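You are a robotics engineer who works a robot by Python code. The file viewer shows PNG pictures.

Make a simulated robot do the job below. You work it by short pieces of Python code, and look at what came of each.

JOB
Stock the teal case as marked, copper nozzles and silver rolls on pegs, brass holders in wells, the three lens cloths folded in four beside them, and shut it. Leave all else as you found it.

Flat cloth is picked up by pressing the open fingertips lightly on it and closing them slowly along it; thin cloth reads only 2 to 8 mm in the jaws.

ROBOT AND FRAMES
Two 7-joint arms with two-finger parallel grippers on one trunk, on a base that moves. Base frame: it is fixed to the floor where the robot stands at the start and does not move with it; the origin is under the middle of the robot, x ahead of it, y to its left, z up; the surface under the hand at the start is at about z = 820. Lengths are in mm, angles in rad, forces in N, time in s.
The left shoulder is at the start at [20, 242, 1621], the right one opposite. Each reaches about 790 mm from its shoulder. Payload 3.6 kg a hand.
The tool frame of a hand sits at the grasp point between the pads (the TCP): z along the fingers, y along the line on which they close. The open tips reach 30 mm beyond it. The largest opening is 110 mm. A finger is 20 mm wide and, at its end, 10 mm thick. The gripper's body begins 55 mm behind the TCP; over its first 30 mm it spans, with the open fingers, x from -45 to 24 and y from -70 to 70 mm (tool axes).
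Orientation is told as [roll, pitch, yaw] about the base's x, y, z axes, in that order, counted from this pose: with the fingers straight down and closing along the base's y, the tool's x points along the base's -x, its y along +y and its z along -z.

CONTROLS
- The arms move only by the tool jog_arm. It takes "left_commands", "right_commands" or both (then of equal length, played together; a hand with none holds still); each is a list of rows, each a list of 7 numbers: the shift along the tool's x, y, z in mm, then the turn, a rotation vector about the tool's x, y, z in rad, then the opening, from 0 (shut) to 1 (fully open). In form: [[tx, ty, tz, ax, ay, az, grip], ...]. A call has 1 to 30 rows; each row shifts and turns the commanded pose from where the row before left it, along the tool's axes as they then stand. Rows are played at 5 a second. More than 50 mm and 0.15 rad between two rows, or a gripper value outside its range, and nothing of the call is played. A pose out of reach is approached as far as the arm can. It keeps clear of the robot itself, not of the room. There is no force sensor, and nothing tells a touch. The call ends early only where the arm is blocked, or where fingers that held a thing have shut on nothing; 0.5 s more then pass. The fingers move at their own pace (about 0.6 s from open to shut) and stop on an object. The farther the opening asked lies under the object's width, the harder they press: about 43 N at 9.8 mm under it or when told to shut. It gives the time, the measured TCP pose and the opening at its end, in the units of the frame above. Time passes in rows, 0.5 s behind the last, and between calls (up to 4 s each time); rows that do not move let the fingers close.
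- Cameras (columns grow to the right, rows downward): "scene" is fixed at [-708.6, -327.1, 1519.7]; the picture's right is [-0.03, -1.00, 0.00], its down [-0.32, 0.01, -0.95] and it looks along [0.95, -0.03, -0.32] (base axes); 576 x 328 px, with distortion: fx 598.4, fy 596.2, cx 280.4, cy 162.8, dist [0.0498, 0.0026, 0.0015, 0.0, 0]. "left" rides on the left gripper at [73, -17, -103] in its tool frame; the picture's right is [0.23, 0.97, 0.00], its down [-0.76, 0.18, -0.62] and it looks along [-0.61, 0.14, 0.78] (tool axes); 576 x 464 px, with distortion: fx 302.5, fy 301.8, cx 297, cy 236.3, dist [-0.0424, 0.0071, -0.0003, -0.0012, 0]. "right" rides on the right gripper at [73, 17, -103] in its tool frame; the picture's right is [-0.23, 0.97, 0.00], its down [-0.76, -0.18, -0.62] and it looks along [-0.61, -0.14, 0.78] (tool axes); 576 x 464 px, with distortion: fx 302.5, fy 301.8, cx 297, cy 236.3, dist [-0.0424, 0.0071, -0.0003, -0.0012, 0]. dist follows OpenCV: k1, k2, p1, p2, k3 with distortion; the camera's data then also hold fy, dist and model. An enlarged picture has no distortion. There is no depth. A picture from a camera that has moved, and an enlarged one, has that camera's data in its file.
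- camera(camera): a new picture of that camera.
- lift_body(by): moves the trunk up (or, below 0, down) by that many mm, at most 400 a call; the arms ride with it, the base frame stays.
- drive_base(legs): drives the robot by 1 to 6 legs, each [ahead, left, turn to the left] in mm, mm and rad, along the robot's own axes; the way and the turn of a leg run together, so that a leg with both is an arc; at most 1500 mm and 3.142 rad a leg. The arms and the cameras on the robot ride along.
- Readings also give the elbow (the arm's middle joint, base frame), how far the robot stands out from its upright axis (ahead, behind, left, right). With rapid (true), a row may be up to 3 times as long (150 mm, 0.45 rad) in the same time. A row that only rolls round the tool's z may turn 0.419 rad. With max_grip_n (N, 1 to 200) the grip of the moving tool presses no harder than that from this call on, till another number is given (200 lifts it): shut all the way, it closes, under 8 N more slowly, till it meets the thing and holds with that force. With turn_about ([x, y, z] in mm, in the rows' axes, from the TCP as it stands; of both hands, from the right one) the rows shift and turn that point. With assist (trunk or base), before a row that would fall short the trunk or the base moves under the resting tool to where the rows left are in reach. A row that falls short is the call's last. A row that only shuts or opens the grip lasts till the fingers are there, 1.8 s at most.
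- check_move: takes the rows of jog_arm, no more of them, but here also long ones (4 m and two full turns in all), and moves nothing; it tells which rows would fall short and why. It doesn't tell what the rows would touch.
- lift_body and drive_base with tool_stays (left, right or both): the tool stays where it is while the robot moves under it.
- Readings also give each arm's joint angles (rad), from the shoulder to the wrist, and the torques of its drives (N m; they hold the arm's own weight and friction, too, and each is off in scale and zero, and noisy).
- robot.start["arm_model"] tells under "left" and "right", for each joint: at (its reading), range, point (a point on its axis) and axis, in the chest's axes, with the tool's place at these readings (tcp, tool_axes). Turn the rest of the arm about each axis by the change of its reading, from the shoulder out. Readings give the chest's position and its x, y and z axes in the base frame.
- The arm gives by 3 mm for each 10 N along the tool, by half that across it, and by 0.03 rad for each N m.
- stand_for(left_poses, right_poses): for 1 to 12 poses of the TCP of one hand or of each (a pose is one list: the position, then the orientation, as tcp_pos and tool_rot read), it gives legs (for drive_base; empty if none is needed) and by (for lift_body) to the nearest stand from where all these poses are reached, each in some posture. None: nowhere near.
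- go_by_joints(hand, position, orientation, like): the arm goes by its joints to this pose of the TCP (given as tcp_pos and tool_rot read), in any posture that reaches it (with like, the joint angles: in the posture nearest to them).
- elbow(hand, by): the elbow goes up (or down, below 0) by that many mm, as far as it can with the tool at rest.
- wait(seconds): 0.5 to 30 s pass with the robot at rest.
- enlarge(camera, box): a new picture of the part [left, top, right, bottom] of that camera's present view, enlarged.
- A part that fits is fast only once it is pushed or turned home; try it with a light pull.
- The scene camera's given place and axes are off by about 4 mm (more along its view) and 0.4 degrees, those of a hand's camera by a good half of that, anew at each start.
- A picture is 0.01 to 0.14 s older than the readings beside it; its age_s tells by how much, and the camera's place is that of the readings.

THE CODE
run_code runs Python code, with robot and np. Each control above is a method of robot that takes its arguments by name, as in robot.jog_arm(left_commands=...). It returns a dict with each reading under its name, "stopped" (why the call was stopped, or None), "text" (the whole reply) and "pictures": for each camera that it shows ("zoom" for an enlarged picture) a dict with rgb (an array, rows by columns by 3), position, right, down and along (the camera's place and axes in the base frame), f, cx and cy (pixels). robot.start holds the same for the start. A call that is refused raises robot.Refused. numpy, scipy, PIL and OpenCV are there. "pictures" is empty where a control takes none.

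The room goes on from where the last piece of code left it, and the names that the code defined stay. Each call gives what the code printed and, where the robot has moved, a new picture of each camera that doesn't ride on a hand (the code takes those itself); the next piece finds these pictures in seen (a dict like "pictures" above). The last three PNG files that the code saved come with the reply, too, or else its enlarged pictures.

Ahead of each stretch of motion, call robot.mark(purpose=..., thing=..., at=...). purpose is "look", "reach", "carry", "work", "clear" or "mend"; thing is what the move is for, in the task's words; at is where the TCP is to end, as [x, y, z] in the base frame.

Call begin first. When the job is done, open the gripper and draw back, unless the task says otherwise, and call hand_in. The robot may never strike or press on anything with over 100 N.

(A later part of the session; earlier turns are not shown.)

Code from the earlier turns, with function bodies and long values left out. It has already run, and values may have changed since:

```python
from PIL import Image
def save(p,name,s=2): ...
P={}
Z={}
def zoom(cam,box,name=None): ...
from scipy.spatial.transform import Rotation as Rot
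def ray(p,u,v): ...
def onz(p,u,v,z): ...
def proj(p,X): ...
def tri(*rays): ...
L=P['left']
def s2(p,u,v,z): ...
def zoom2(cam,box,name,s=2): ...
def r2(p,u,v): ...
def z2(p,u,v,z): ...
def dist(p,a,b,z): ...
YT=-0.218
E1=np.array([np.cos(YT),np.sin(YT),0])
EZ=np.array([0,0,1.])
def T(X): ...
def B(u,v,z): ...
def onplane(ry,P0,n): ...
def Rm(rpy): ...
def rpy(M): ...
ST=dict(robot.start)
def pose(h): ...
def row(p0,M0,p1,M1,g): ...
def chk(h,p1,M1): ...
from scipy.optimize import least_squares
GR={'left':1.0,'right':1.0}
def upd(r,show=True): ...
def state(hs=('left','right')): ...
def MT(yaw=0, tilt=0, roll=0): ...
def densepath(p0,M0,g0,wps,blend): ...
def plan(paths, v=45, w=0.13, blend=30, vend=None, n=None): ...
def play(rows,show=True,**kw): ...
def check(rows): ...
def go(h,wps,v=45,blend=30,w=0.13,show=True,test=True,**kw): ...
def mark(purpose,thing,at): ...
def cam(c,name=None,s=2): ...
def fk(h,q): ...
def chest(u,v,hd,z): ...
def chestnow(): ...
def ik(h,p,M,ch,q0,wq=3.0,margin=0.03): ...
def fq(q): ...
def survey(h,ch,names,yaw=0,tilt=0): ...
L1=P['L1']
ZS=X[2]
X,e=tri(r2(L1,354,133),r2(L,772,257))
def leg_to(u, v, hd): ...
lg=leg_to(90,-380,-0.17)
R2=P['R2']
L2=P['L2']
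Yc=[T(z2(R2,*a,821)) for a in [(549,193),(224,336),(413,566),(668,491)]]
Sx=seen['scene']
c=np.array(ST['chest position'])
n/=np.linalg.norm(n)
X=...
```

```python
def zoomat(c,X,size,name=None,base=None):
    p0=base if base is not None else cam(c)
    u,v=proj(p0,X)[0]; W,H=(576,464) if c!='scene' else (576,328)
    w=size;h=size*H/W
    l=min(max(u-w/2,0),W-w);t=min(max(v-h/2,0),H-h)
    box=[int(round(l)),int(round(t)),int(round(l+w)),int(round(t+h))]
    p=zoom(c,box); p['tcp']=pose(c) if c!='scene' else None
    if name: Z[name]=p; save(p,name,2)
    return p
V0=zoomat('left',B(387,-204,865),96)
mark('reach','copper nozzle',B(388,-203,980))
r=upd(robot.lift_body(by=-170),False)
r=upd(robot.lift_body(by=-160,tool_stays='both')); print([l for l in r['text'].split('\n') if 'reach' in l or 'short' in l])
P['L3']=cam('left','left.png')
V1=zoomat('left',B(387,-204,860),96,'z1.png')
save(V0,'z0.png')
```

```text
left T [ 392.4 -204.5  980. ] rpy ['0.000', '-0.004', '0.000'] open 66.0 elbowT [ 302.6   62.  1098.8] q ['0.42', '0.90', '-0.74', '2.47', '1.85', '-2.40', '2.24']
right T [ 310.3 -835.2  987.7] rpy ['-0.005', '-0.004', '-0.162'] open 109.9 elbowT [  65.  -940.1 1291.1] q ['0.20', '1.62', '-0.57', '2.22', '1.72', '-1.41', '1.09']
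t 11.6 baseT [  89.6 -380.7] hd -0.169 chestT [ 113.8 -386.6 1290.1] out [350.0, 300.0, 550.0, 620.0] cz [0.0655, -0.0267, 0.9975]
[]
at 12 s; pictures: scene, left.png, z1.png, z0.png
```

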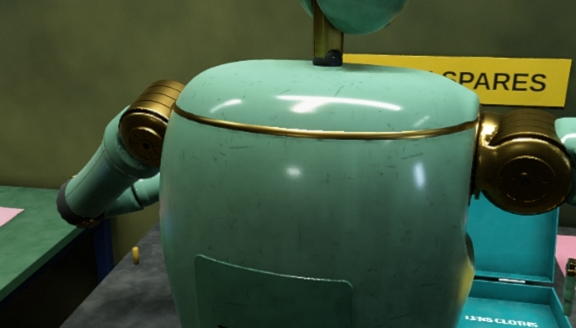

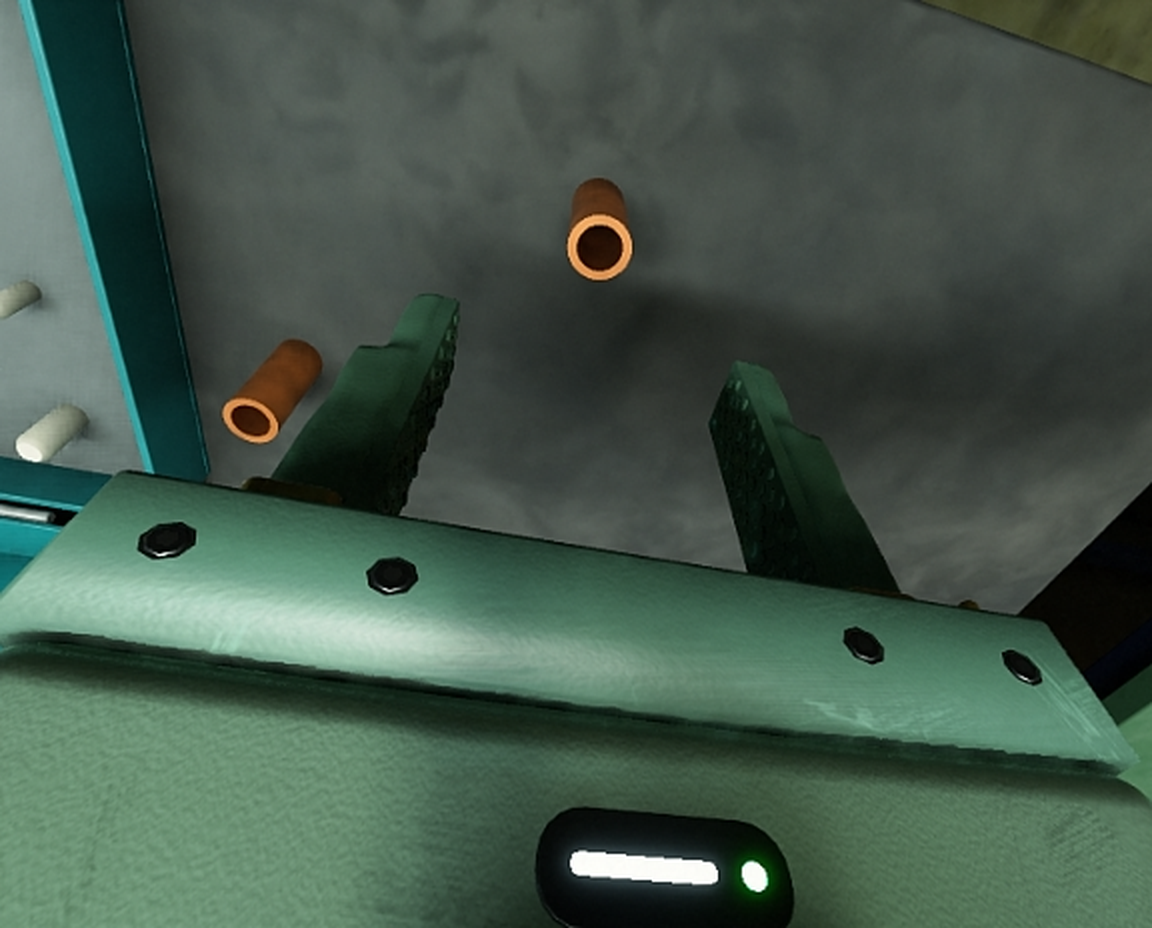

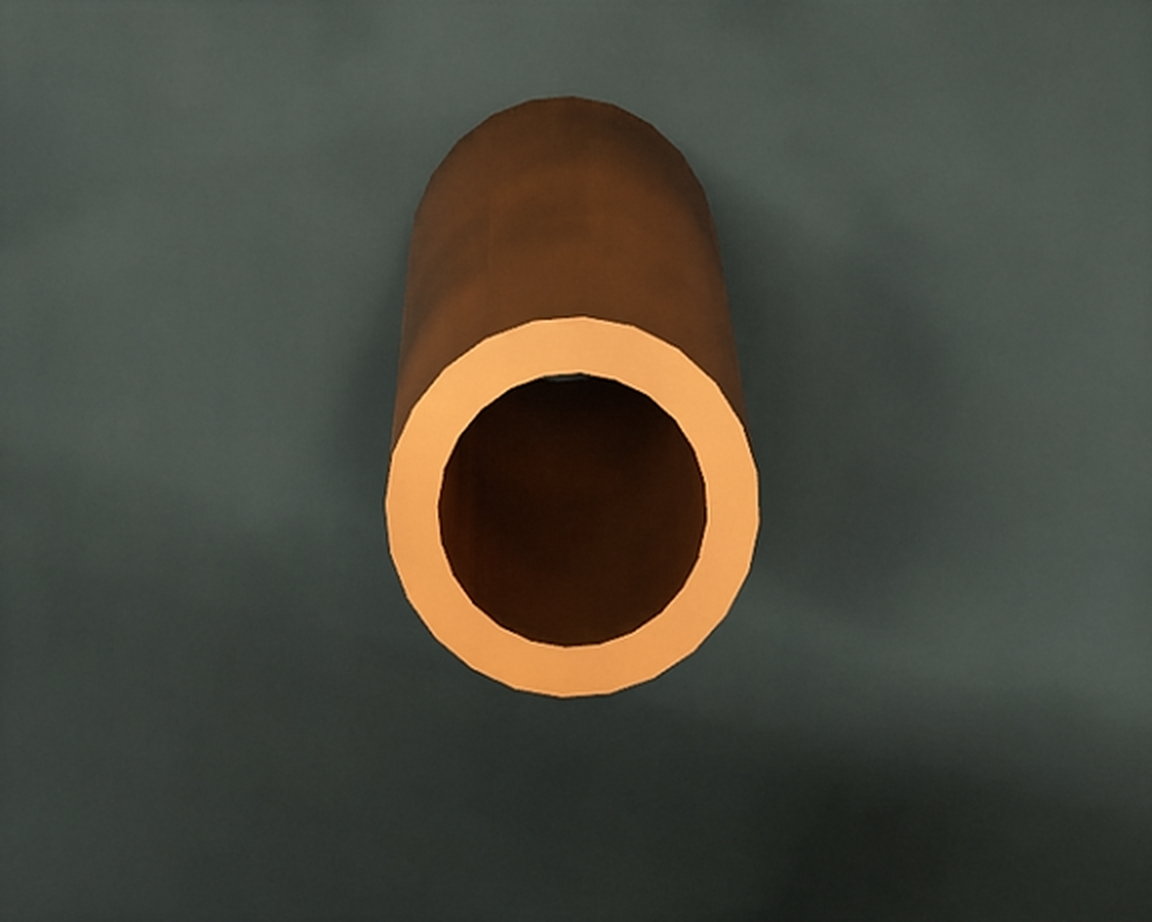

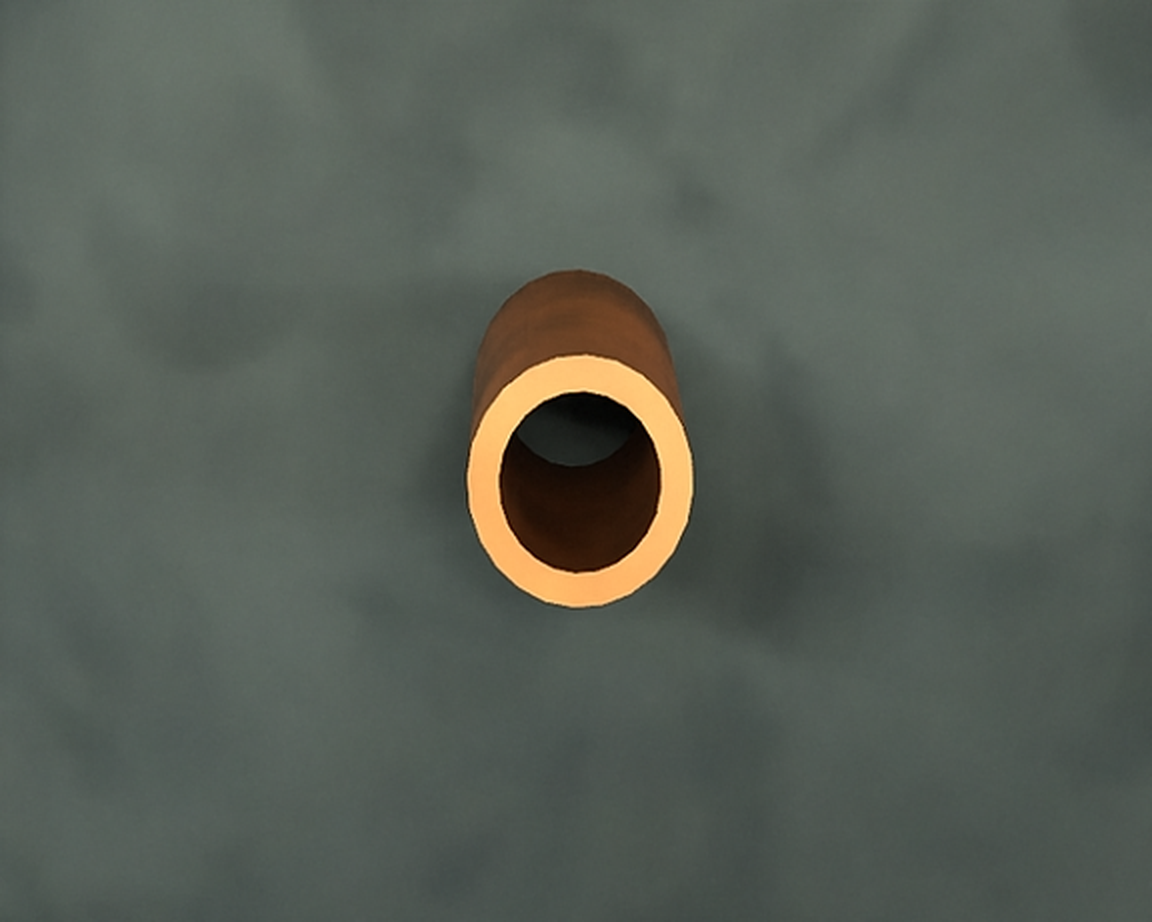

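```python
from scipy.ndimage import map_coordinates, gaussian_filter
from PIL import ImageDraw
def circ(X,r,th,ax=EZ):
    a=E1-ax*(E1@ax); a/=np.linalg.norm(a); b=np.cross(ax,a)
    return np.array(X)+r*(np.cos(th)[:,None]*a+np.sin(th)[:,None]*b)
def edges(p,X,r,win=10,arc=(0,360),n=90,ax=EZ,sign=0,thr=2.0):
    im=gaussian_filter(p['rgb'].astype(float),(0.7,0.7,0))
    th=np.radians(np.linspace(arc[0],arc[1],n,endpoint=False))
    a=proj(p,circ(X,r,th,ax)); tg=proj(p,circ(X,r,th+0.01,ax))-a; tg/=np.linalg.norm(tg,axis=1)[:,None]
    nn=np.stack([tg[:,1],-tg[:,0]],1); nn*=np.sign(((a-proj(p,X))*nn).sum(1))[:,None]
    s=np.arange(-win,win+.01,0.25); out=[]
    for ai,ni in zip(a,nn):
        pts=ai+s[:,None]*ni
        if pts.min()<1 or pts[:,0].max()>im.shape[1]-2 or pts[:,1].max()>im.shape[0]-2: continue
        v=np.stack([map_coordinates(im[...,c],[pts[:,1],pts[:,0]],order=1) for c in range(3)],1)
        d=np.gradient(v,0.25,axis=0); g=gaussian_filter(np.linalg.norm(d,axis=1)*(1 if sign==0 else (np.sign(d.sum(1))==sign)),2)
        i=int(np.argmax(g))
        if g[i]<thr or i<2 or i>len(s)-3: continue
        j=slice(max(i-5,0),i+6); out.append(ai+ni*np.sum(s[j]*g[j]**2)/np.sum(g[j]**2))
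    return np.array(out)
def rays_of(p,uv):
    if 'dist' in p: return np.array([ray(p,*x)[1] for x in uv])
    d=np.array(p['along'])+((uv[:,0]-p['cx'])/p['f'])[:,None]*np.array(p['right'])+((uv[:,1]-p['cy'])/p['f'])[:,None]*np.array(p['down'])
    return d/np.linalg.norm(d,axis=1)[:,None]
def cres(p,D,X,r,ax=EZ):
    o=np.array(p['position']); Q=o+D*(((X-o)@ax)/(D@ax))[:,None]; return np.linalg.norm(Q-X,axis=1)-r
def fitc(p,X,r,fix='r',wins=(14,6,3),arc=(0,360),ax=EZ,sign=0,verbose=True,thr=2.0):
    X=np.array(X,float)
    for w in wins:
        uv=edges(p,X,r,w,arc,ax=ax,sign=sign,thr=thr); D=rays_of(p,uv)
        if fix=='r':
            s=least_squares(lambda x:cres(p,D,x,r,ax),X,loss='cauchy',f_scale=0.1); X=s.x
        elif fix=='z':
            s=least_squares(lambda x:cres(p,D,np.r_[x[:2],X[2]],x[2],ax),np.r_[X[:2],r],loss='cauchy',f_scale=0.1); X=np.r_[s.x[:2],X[2]]; r=s.x[2]
        else:
            s=least_squares(lambda x:cres(p,D,np.r_[x,X[2]],r,ax),X[:2],loss='cauchy',f_scale=0.1); X=np.r_[s.x,X[2]]
    if verbose: print('  fit',np.array2string(T(X),precision=2),'d %.2f n %d med %.3f'%(2*r,len(uv),np.median(np.abs(s.fun))))
    return X,r
def toray(p,X): o=np.array(p['position']); d=X-o; return o,d/np.linalg.norm(d)
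def draw(p,circles,name,pts=(),s=2):
    im=Image.fromarray(p['rgb']).resize((p['rgb'].shape[1]*s,p['rgb'].shape[0]*s),Image.BICUBIC); d=ImageDraw.Draw(im)
    for c in circles:
        uv=(proj(p,circ(c[0],c[1],np.linspace(0,2*np.pi,48),c[2] if len(c)>2 else EZ))+.5)*s-.5
        for u,v in uv: d.ellipse([u-1,v-1,u+1,v+1],fill=(255,0,0))
    for X in pts:
        u,v=(proj(p,X)[0]+.5)*s-.5; d.line([u-6,v,u+6,v],fill=(255,0,255)); d.line([u,v-6,u,v+6],fill=(255,0,255))
    im.save(name)
a,ra=fitc(V0,z2(V0,580,481,875),11,'z'); b,rb=fitc(V1,z2(V1,573,508,875),11,'z')
X,e=tri(toray(V0,a),toray(V1,b)); print(T(X),e)
for p in (V0,V1): fitc(p,X,11,'z'); fitc(p,X,7.8,'z'); fitc(p,X,11,'r')
fitc(V1,X-[0,0,55],11,'r',arc=(110,250))
L3=P['L3']
print('N2',T(tri(r2(L2,372,274),r2(L3,250,419))[0]),'NP1',T(tri(r2(L2,217,300),r2(L3,31,451))[0]))
zoom2('left',[190,135,430,250],'z1.png')
```

```text
fit [ 386.38 -204.04  875.  ] d 21.87 n 90 med 0.023
  fit [ 385.16 -204.45  875.  ] d 21.75 n 90 med 0.022
[ 388.  -203.6  866.1] [0.07486992234781421, 0.07486992234786152]
  fit [ 387.94 -203.58  866.12] d 22.39 n 90 med 0.024
  fit [ 387.95 -203.58  866.12] d 16.11 n 90 med 0.014
  fit [ 386.76 -203.93  872.82] d 22.00 n 90 med 0.024
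  fit [ 387.97 -203.72  866.12] d 22.68 n 90 med 0.024
  fit [ 387.98 -203.72  866.12] d 16.35 n 90 med 0.018
  fit [ 385.92 -204.26  872.6 ] d 22.00 n 90 med 0.023
  fit [ 386.32 -204.42  818.06] d 22.00 n 90 med 0.024
N2 [ 485.8 -329.   874.2] NP1 [ 526.8 -429.4  872.6]
at 12 s; pictures: z1.png
```

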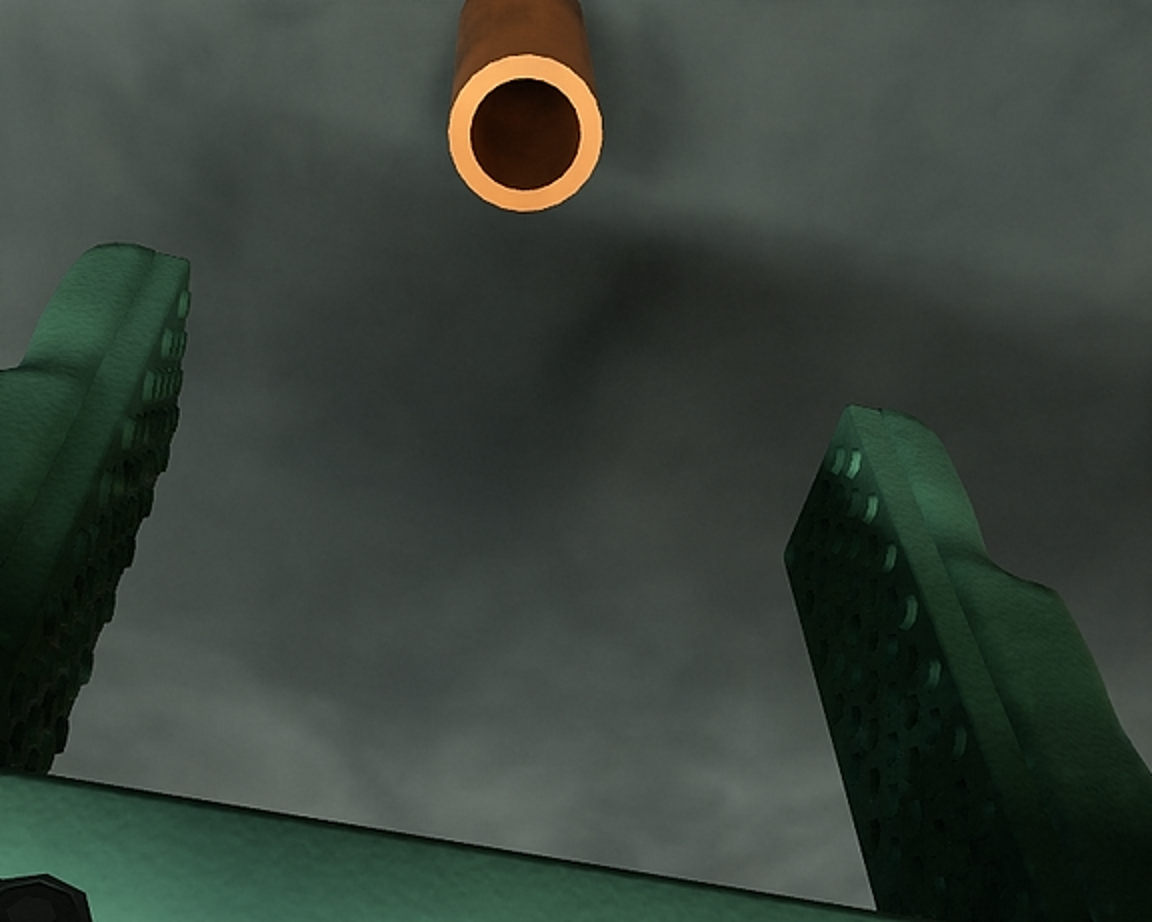

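```python
pz=Z['z1.png']; p0,M0=pose('left')
for uv,y in [((190,260),-33),((850,406),33),((785,557),33)]:
    o,d=r2(pz,*uv); o=M0.T@(o-p0); d=M0.T@d
    print('at z=30',o+d*(30-o[2])/d[2],'cam',o)
o=M0.T@(np.array(pz['position'])-p0)
d1=M0.T@r2(pz,190,260)[1]; d2=M0.T@r2(pz,850,406)[1]; d3=M0.T@r2(pz,785,557)[1]
a=d1/d1[2];b=d2/d2[2];c=d3/d3[2]; s=66/(b[1]-a[1]); print(s,o+a*s,o+b*s,o+c*s)
```

```text
at z=30 [ 12.4 -34.6  30. ] cam [  72.1  -17.  -101.9]
at z=30 [12.1 32.5 30. ] cam [  72.1  -17.  -101.9]
at z=30 [-7.  32.3 30. ] cam [  72.1  -17.  -101.9]
129.68370095391123 [ 13.4 -34.3  27.8] [13.1 31.7 27.8] [-5.6 31.5 27.8]
at 12 s; pictures: none, as the robot has not moved
```

```python
OFF={'left':np.array([3.0,-1.2,0.]),'right':np.zeros(3)}
def grip(h,mm,force=None,show=True):
    kw={} if force is None else dict(max_grip_n=force)
    r=play({h:[[0,0,0,0,0,0,mm/110]]},show=False,**kw)
    if show: print(h,'opening',ST[h+'_opening'])
    return r
Xn,_=fitc(V1,B(386,-204,872.6),11,'r')
M=MT(0); pg=Xn+[0,0,6]-M@OFF['left']
mark('reach','copper nozzle',pg)
go('left',[(pg+[0,0,45],M,44/110),(pg,M,40/110)],v=[35,22])
p=zoomat('left',Xn,150,'z1.png'); fitc(p,Xn,11,'r',arc=(100,260))
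print(T(pg))
```

```text
fit [ 385.92 -204.26  872.61] d 22.00 n 90 med 0.023
NOTE ["left joints allow a turn about the tool's z of: [4.887, -1.745]"]
left T [ 388.9 -203.4  877.9] rpy ['0.004', '0.005', '0.000'] open 40.0 elbowT [ 237.5   41.2 1048. ] q ['0.10', '0.76', '-0.66', '2.25', '1.35', '-2.15', '1.82']
t 13.0 baseT [  89.6 -380.7] hd -0.169 chestT [ 114.9 -386.9 1287.3] out [350.0, 300.0, 520.0, 620.0] cz [0.0673, -0.0274, 0.9974]
  fit [ 386.22 -203.55  872.23] d 22.00 n 90 med 0.024
[ 388.9 -203.1  878.6]
at 13 s; pictures: scene, z1.png
```

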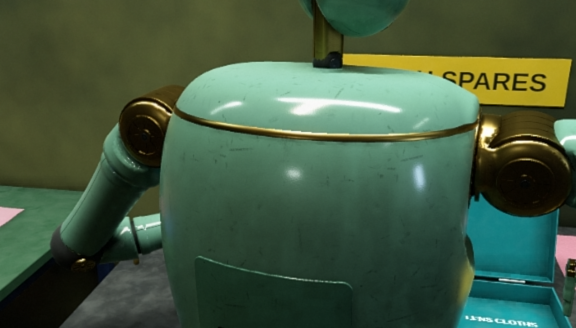

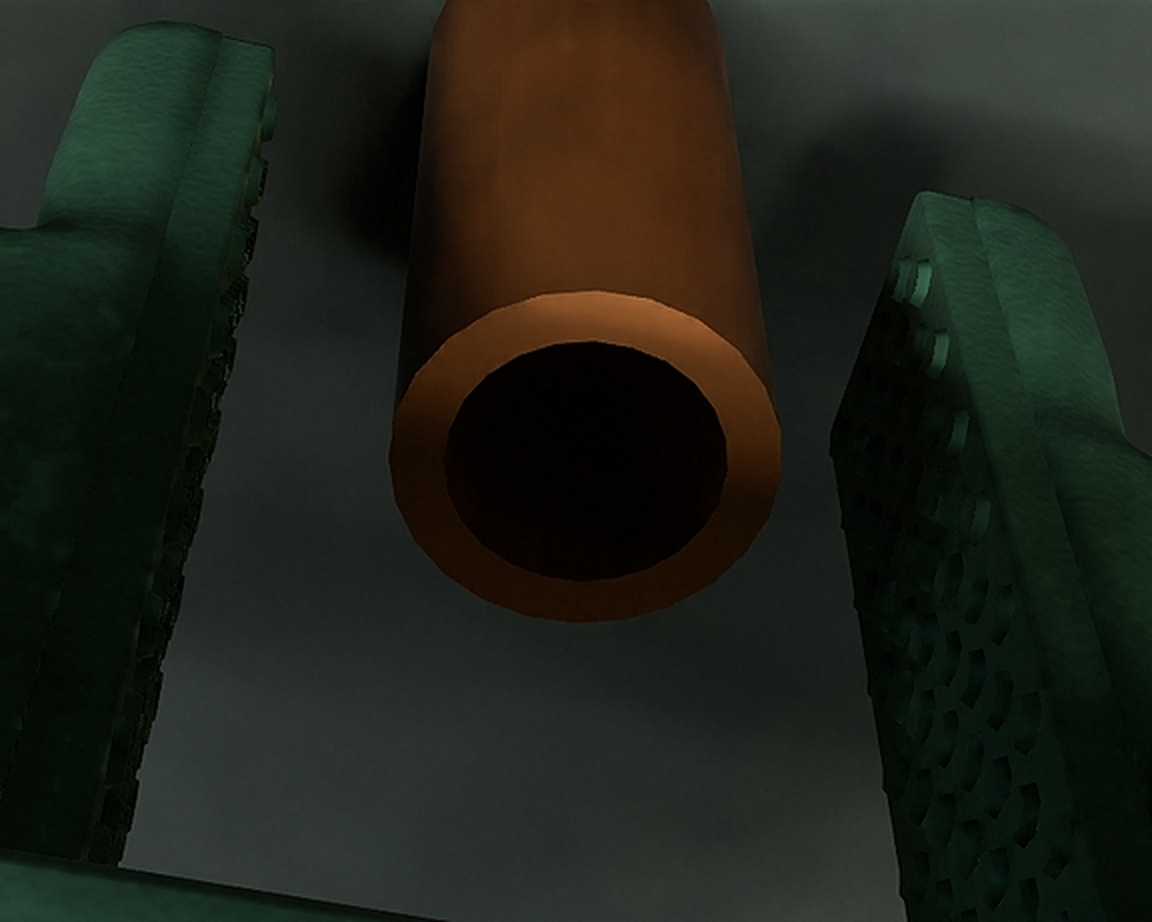

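```python
grip('left',0,20)
M=MT(0); p0,_=pose('left')
ph=B(533,-462,952)
mark('carry','copper nozzle',B(533,-491,900))
go('left',[(p0+[0,0,80],M),(ph+[0,0,6]-B(30,-50,0),M),(ph,M)],v=[30,45,30],blend=35)
P['L4']=cam('left','left.png')
```

```text
NOTE ["left joints allow a turn about the tool's z of: [4.887, -1.745]"]
left opening 21.6
NOTE ["left joints allow a turn about the tool's z of: [5.061, -0.873]"]
left T [ 532.6 -462.5  953.6] rpy ['0.002', '-0.004', '0.000'] open 21.4 elbowT [ 413.  -204.5 1090.1] q ['0.92', '0.04', '-1.02', '1.41', '1.59', '-2.32', '2.06']
t 17.1 baseT [  89.6 -380.7] hd -0.169 chestT [ 115.1 -387.  1287.9] out [500.0, 300.0, 310.0, 620.0] cz [0.0671, -0.0275, 0.9974]
at 17 s; pictures: scene, left.png
```

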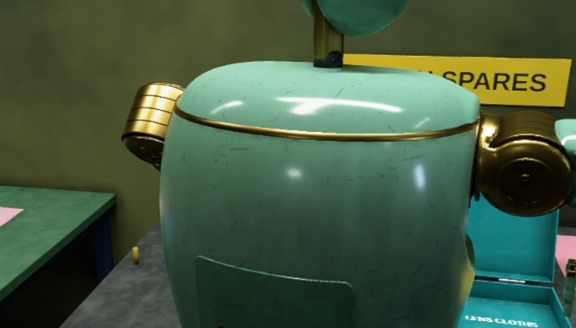

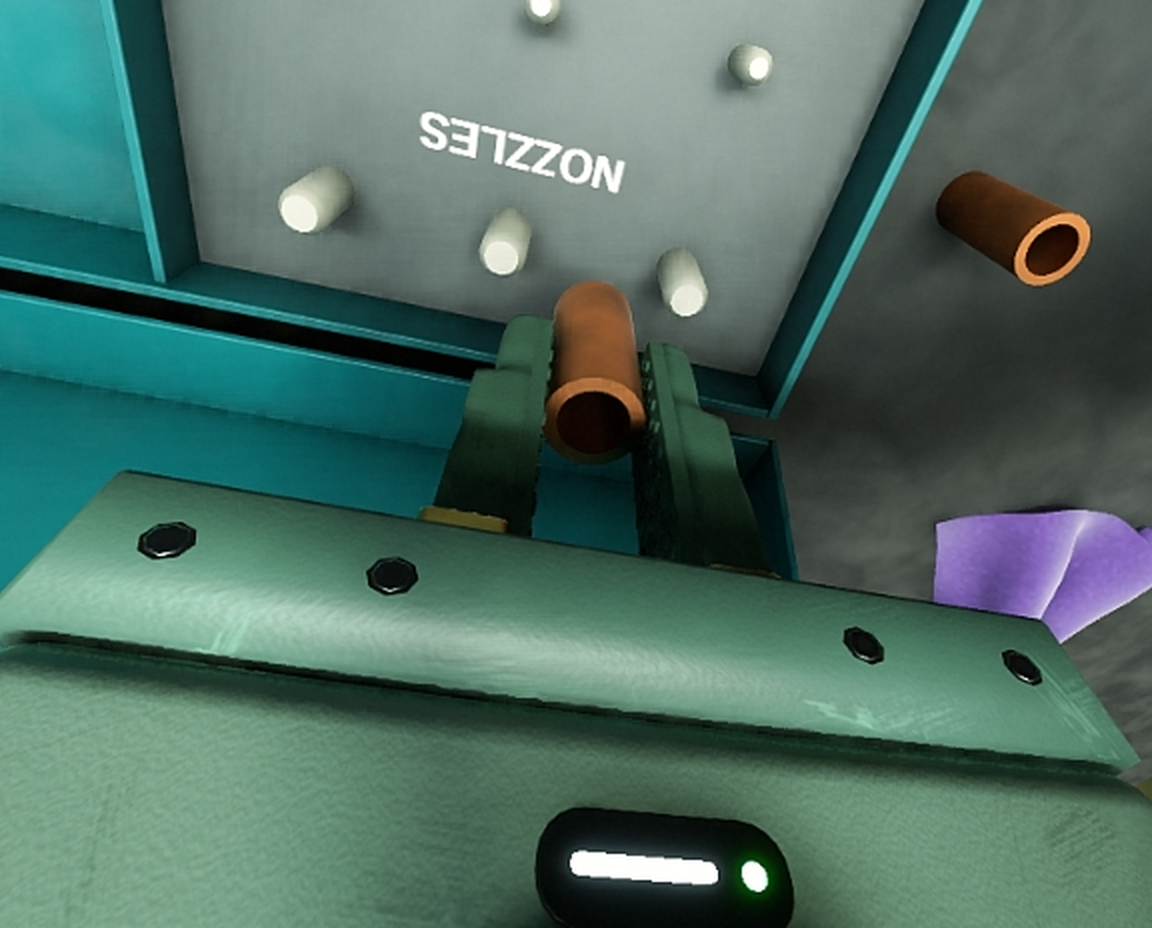

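```python
L4=P['L4']
tops={}
for k,uv,r0 in [('NP3',(299,212),5),('NP2',(502,257),5),('NP1',(686,299),5),('RP1',(759,66),2.5)]:
    X=z2(L4,*uv,869 if k[0]=='N' else 860.5); p=zoomat('left',X,96,base=L4); tops[k]=(p,X)
    print(k); X,r=fitc(p,X,r0,'z',wins=(8,4,3),sign=-1); tops[k]=(p,X,r)
draw(tops['NP2'][0],[(tops['NP2'][1],tops['NP2'][2])],'z1.png')
print([np.linalg.norm(tops[a][1]-tops[b][1]) for a,b in [('NP1','NP2'),('NP2','NP3'),('NP1','NP3'),('NP1','RP1')]])
p0,M0=pose('left'); Xt=p0+M0@np.array([3,-1.2,6]); pn=zoomat('left',Xt+[0,0,-20],130,base=L4)
Xt,_=fitc(pn,Xt,11,'r',wins=(8,4,3),arc=(110,250)); Xi,ri=fitc(pn,Xt,7.92,'r',wins=(8,4,3),arc=(90,270)); Xb,_=fitc(pn,Xt-[0,0,54.6],11,'r',wins=(8,4,3),arc=(115,245))
print([M0.T@(x-p0) for x in (Xt,Xi,Xb)])
draw(pn,[(Xt,11),(Xi,7.92),(Xb,11)],'z2.png')
```

```text
NP3
  fit [ 528.89 -553.63  869.  ] d 10.41 n 90 med 0.023
NP2
  fit [ 528.91 -493.25  869.  ] d 10.37 n 90 med 0.026
NP1
  fit [ 528.9  -433.17  869.  ] d 10.33 n 90 med 0.026
RP1
  fit [ 463.85 -432.9   860.5 ] d 5.01 n 90 med 0.013
[np.float64(60.08520829744494), np.float64(60.379583551913285), np.float64(120.46478865445161), np.float64(65.60559519310391)]
  fit [ 530.33 -463.7   948.09] d 22.00 n 90 med 0.022
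  fit [ 530.06 -463.78  948.58] d 15.84 n 90 med 0.018
  fit [ 531.07 -463.77  893.65] d 22.00 n 90 med 0.021
[array([ 2.3, -1.2,  5.5]), array([ 2.6, -1.2,  5. ]), array([ 1.8, -1.3, 59.9])]
at 17 s; pictures: z1.png, z2.png
```

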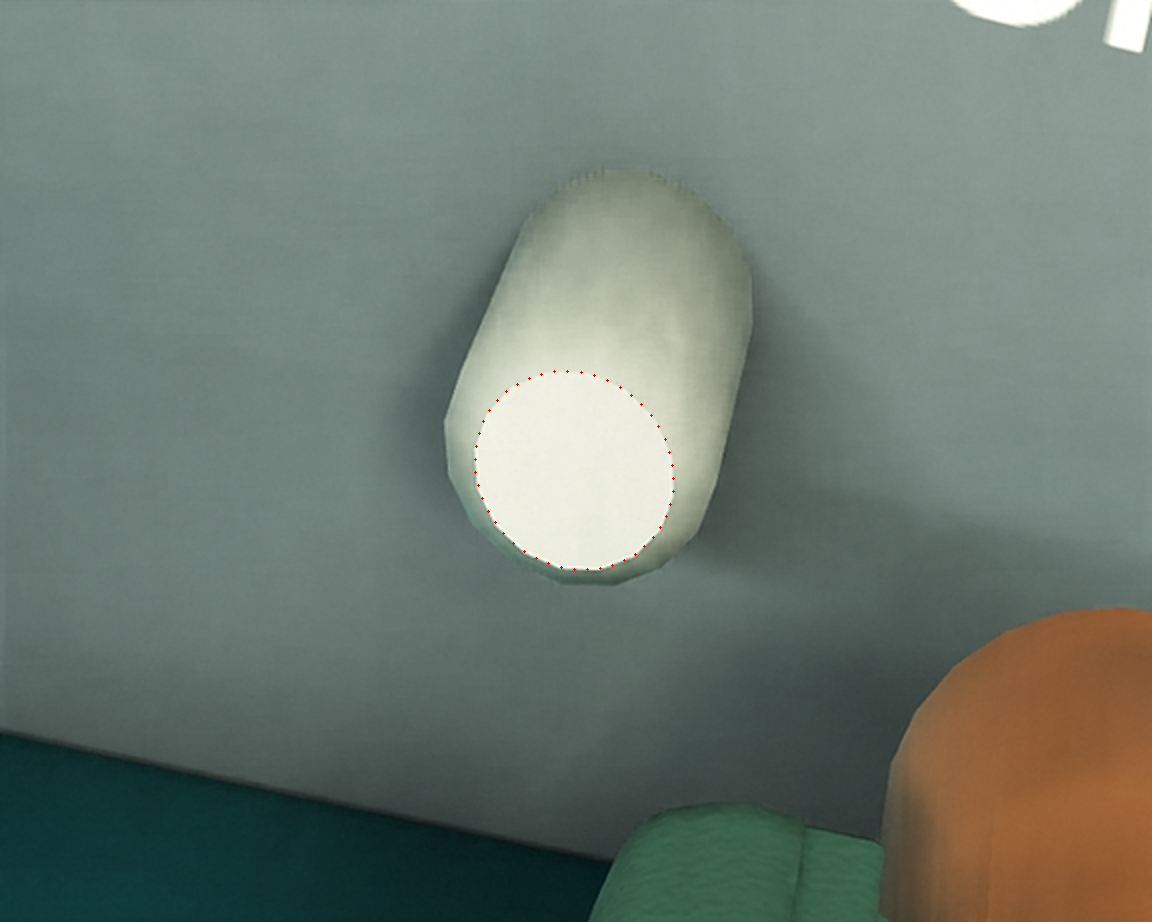

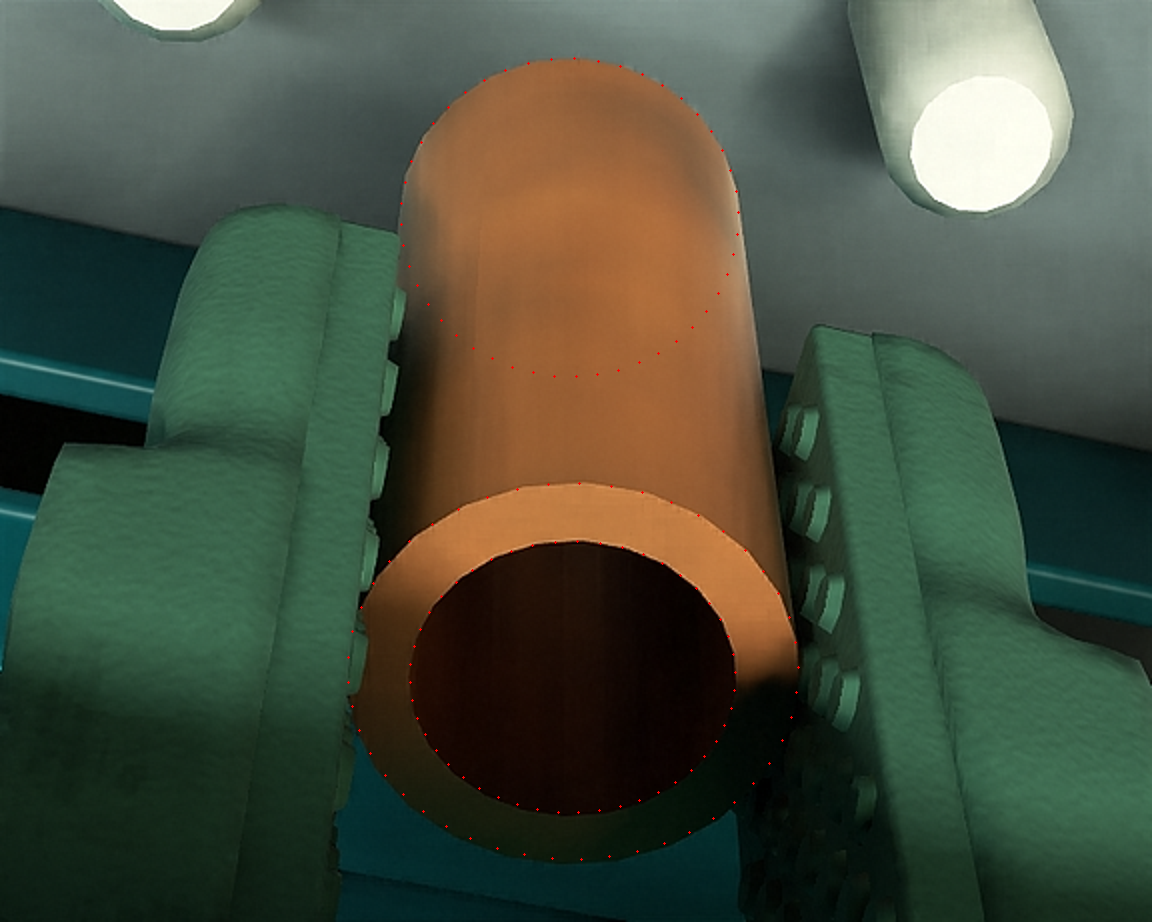

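```python
def align(M,ax_t):
    a=M@ax_t; a/=np.linalg.norm(a); c=np.cross(a,-EZ)
    return Rot.from_rotvec(c).as_matrix()@M
p0,M0=pose('left'); bt=M0.T@(Xb-p0); axt=M0.T@(Xb-(Xt+Xi)/2); axt/=np.linalg.norm(axt)
Mi=align(MT(0),axt); print(np.round(rpy(Mi)*1000))
peg=B(528.65,-493.2,869.7)
pa_=peg+[0,0,4]-Mi@bt
go('left',[(pa_+[0,0,14],Mi),(pa_,Mi)],v=[20,12],blend=10)
p0,M0=pose('left'); print('bottom',T(p0+M0@bt))
L5=cam('left','left.png')
for k,v in [('NP3',-553.3),('NP1',-433.2)]:
    X=B(528.65,v,869.7); p=zoomat('left',X,96,base=L5); fitc(p,X,5.165,'r',wins=(10,4,3),sign=-1); fitc(p,X,5.165,'z',wins=(10,4,3),sign=-1)
p=zoomat('left',peg,110,base=L5); draw(p,[(peg-[0,0,30.5],7.3),(p0+M0@bt,11)],'z1.png')
```

```text
[   3.   12. -218.]
NOTE ["left joints allow a turn about the tool's z of: [4.887, -1.047]"]
left T [ 531.1 -491.1  933.6] rpy ['-0.002', '0.007', '0.002'] open 21.4 elbowT [ 404.9 -232.8 1089.9] q ['0.91', '-0.05', '-1.03', '1.26', '1.47', '-2.20', '1.96']
t 18.3 baseT [  89.6 -380.7] hd -0.169 chestT [ 115.  -387.1 1287.9] out [510.0, 300.0, 300.0, 620.0] cz [0.0671, -0.0275, 0.9974]
bottom [ 528.8 -492.5  873.7]
  fit [ 528.44 -553.08  870.12] d 10.33 n 90 med 0.024
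  fit [ 528.62 -553.19  869.7 ] d 10.36 n 90 med 0.024
  fit [ 528.96 -432.96  869.31] d 10.33 n 89 med 0.027
  fit [ 528.8  -433.13  869.7 ] d 10.31 n 89 med 0.027
at 18 s; pictures: scene, left.png, z1.png
```

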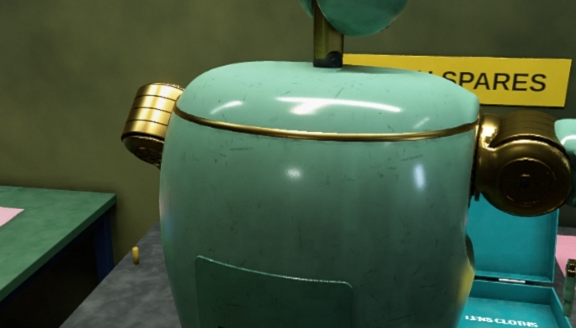

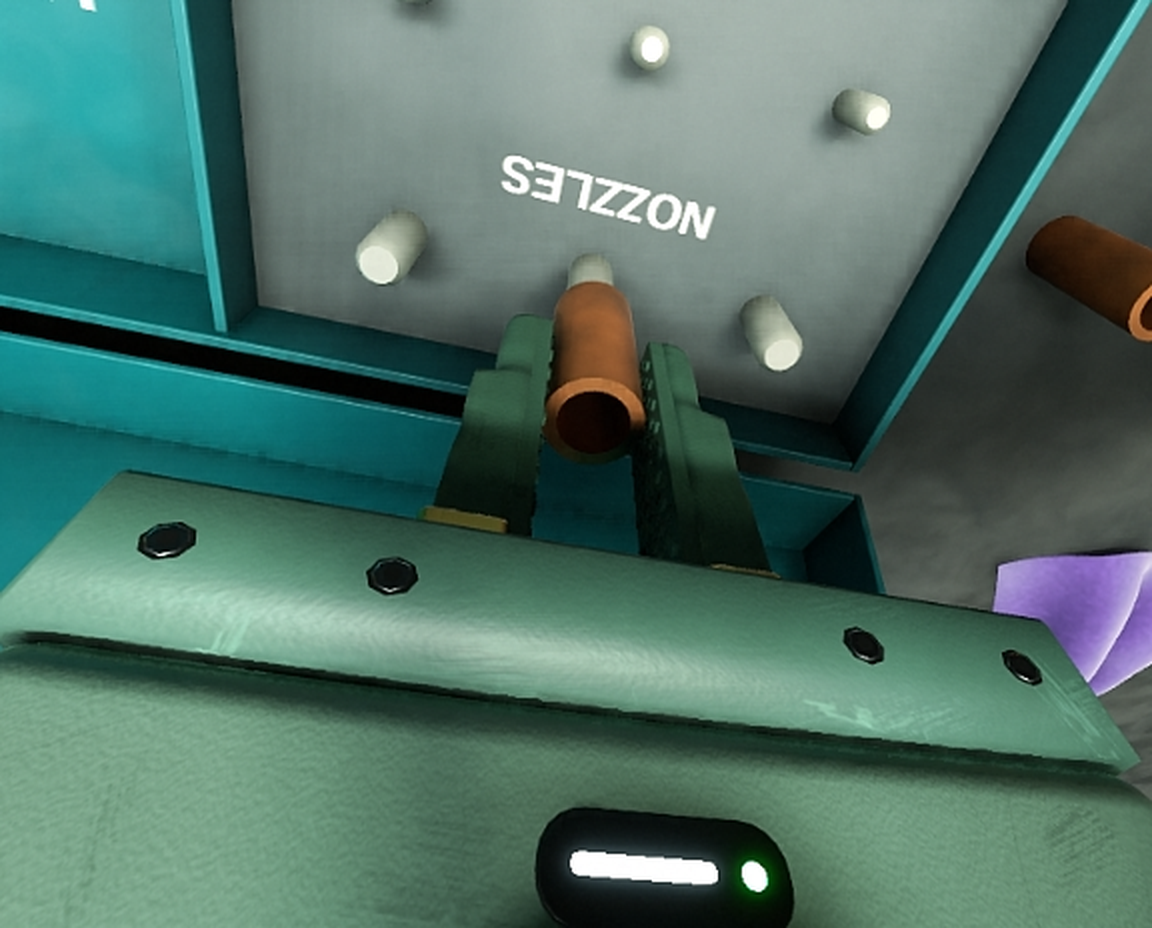

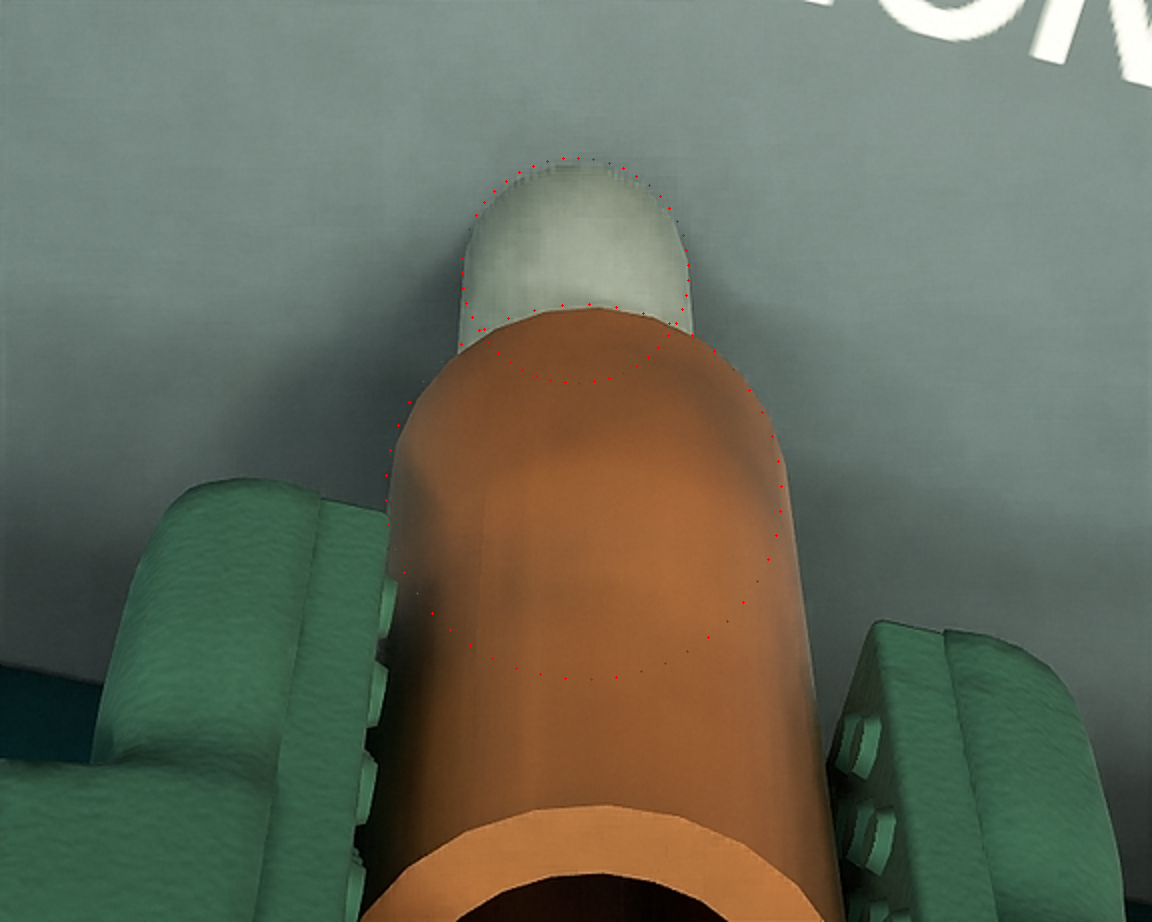

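```python
import builtins
_print=print
def play(rows,show=True,**kw):
    N=len(next(iter(rows.values()))); r=None
    for i in range(0,N,30):
        r=robot.jog_arm(**{h+'_commands':rw[i:i+30] for h,rw in rows.items()},**kw)
        for h,rw in rows.items(): GR[h]=rw[i:i+30][-1][6]
        upd(r,False)
        extra=[l for l in r['text'].split('\n') if not any(l.startswith(k) for k in ('t:','left_','right_','trunk travel','robot x','stands out','chest ')) and 'joints allow a turn' not in l]
        if extra: print('NOTE',extra)
        if r.get('stopped') or any('out of reach' in l for l in extra): break
    if show: state(tuple(rows.keys()))
    return r
print(ST['left_joint torques'])
pe_=B(528.7,-493.2,838.7)-Mi@bt
go('left',[(pe_+[0,0,31],Mi),(pe_,Mi)],v=[4,8],blend=2)
p0,M0=pose('left'); print('bottom',T(p0+M0@bt),ST['left_joint torques'])
p=zoomat('left',p0-[0,0,25],130,'z1.png'); X,_=fitc(p,p0+M0@np.array([2.5,-1.2,5.2]),7.92,'r',wins=(8,4,3),arc=(90,270)); print(M0.T@(X-p0))
```

```text
[11.6, -4.87, 3.25, 5.97, -0.04, -0.05, 0.16]
left T [ 530.9 -491.8  898.3] rpy ['-0.002', '0.014', '0.000'] open 21.4 elbowT [ 396.3 -236.  1082. ] q ['0.88', '-0.07', '-1.04', '1.17', '1.36', '-2.07', '1.84']
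t 19.7 baseT [  89.6 -380.7] hd -0.169 chestT [ 115.1 -386.9 1287.9] out [510.0, 300.0, 300.0, 620.0] cz [0.0671, -0.0274, 0.9974]
bottom [ 528.3 -493.3  838.4] [10.82, -5.55, 2.93, 6.08, 0.14, 0.1, 0.05]
  fit [ 528.37 -493.04  893.56] d 15.84 n 89 med 0.014
[ 2.5 -1.2  4.8]
at 20 s; pictures: scene, z1.png
```

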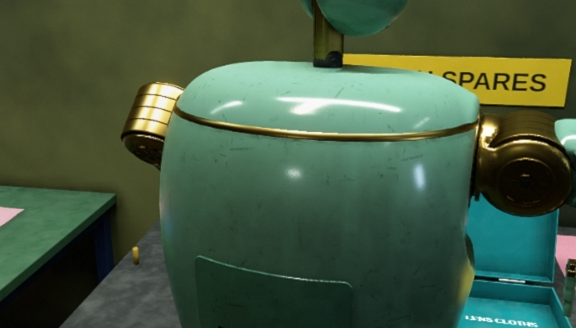

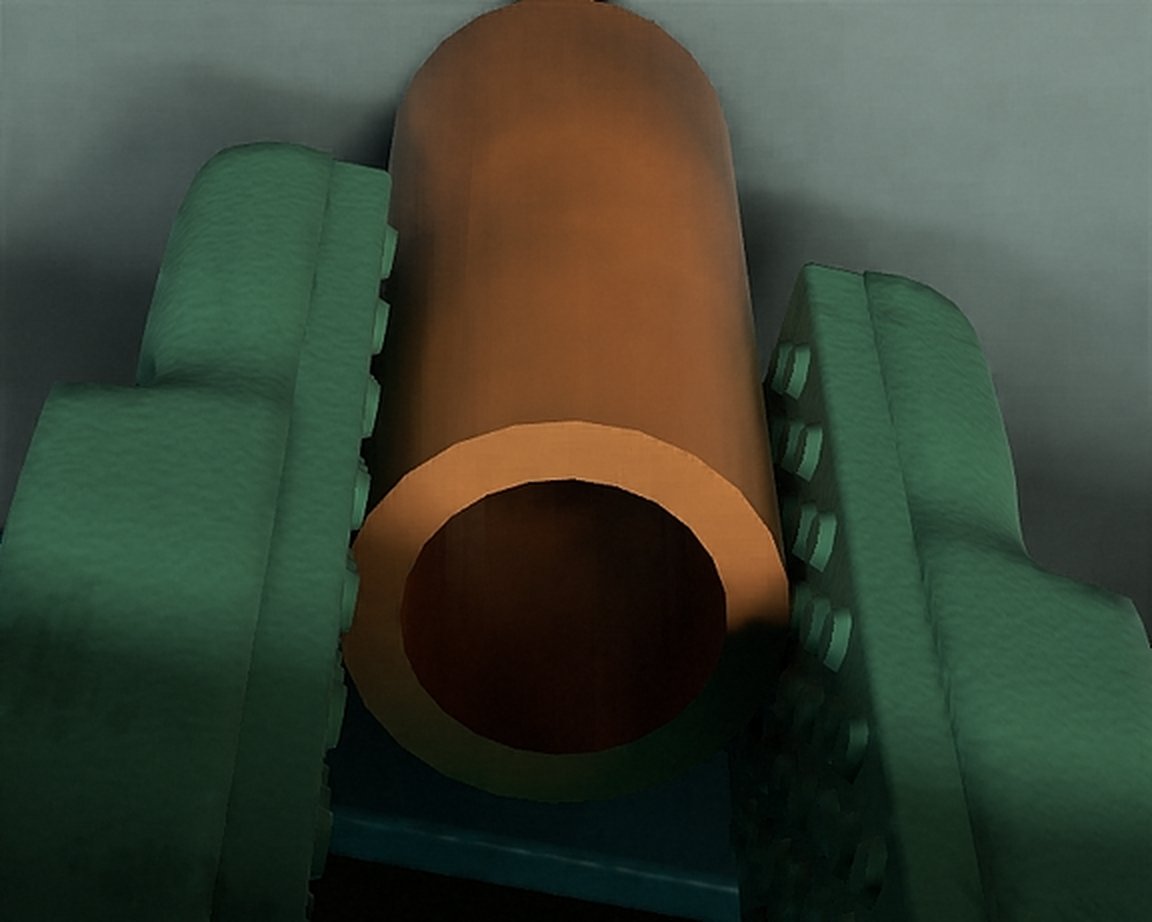

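```python
p0,M0=pose('left')
mark('clear','copper nozzle',p0+[0,0,45])
grip('left',40,show=False)
X2,_=fitc(L4,B(487,-329,873),11,'r',wins=(4,2,2))
M=MT(0); ph=X2+[0,0,55]-M@OFF['left']
mark('reach','copper nozzle',X2+[0,0,6])
go('left',[(p0+[0,0,48],M,40/110),(np.r_[ph[:2],945],M,44/110),(ph,M,44/110)],v=[25,45,25],blend=16)
L6=cam('left','left.png')
p=zoomat('left',X2,110,'z1.png',base=L6); X2,_=fitc(p,X2,11,'r'); fitc(p,X2,7.92,'r')
p=zoomat('left',B(528.7,-493.2,893.5),110,'z2.png',base=L6); fitc(p,B(528.7,-493.2,893.5),11,'r')
```

```text
fit [ 485.49 -329.77  871.66] d 22.00 n 90 med 0.023
left T [ 488.5 -327.3  926.4] rpy ['-0.001', '-0.002', '0.002'] open 43.5 elbowT [ 369.7  -69.8 1054.9] q ['0.67', '0.45', '-0.94', '1.90', '1.65', '-2.36', '2.10']
t 22.5 baseT [  89.6 -380.7] hd -0.169 chestT [ 114.7 -386.9 1287.3] out [440.0, 300.0, 430.0, 620.0] cz [0.0673, -0.0273, 0.9974]
  fit [ 486.36 -329.52  873.29] d 22.00 n 90 med 0.022
  fit [ 486.25 -329.54  873.54] d 15.84 n 90 med 0.016
Traceback (most recent call last):
  File "code26", line 11, in <module>
    p=zoomat('left',B(528.7,-493.2,893.5),110,'z2.png',base=L6); fitc(p,B(528.7,-493.2,893.5),11,'r')
                                                                 ~~~~^^^^^^^^^^^^^^^^^^^^^^^^^^^^^^^^
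  File "code19", line 31, in fitc
    uv=edges(p,X,r,w,arc,ax=ax,sign=sign,thr=thr); D=rays_of(p,uv)
                                                     ~~~~~~~^^^^^^
  File "code19", line 24, in rays_of
    d=np.array(p['along'])+((uv[:,0]-p['cx'])/p['f'])[:,None]*np.array(p['right'])+((uv[:,1]-p['cy'])/p['f'])[:,None]*np.array(p['down'])
                             ~~^^^^^
IndexError: too many indices for array: array is 1-dimensional, but 2 were indexed
at 23 s; pictures: scene, left.png, z1.png, z2.png
```

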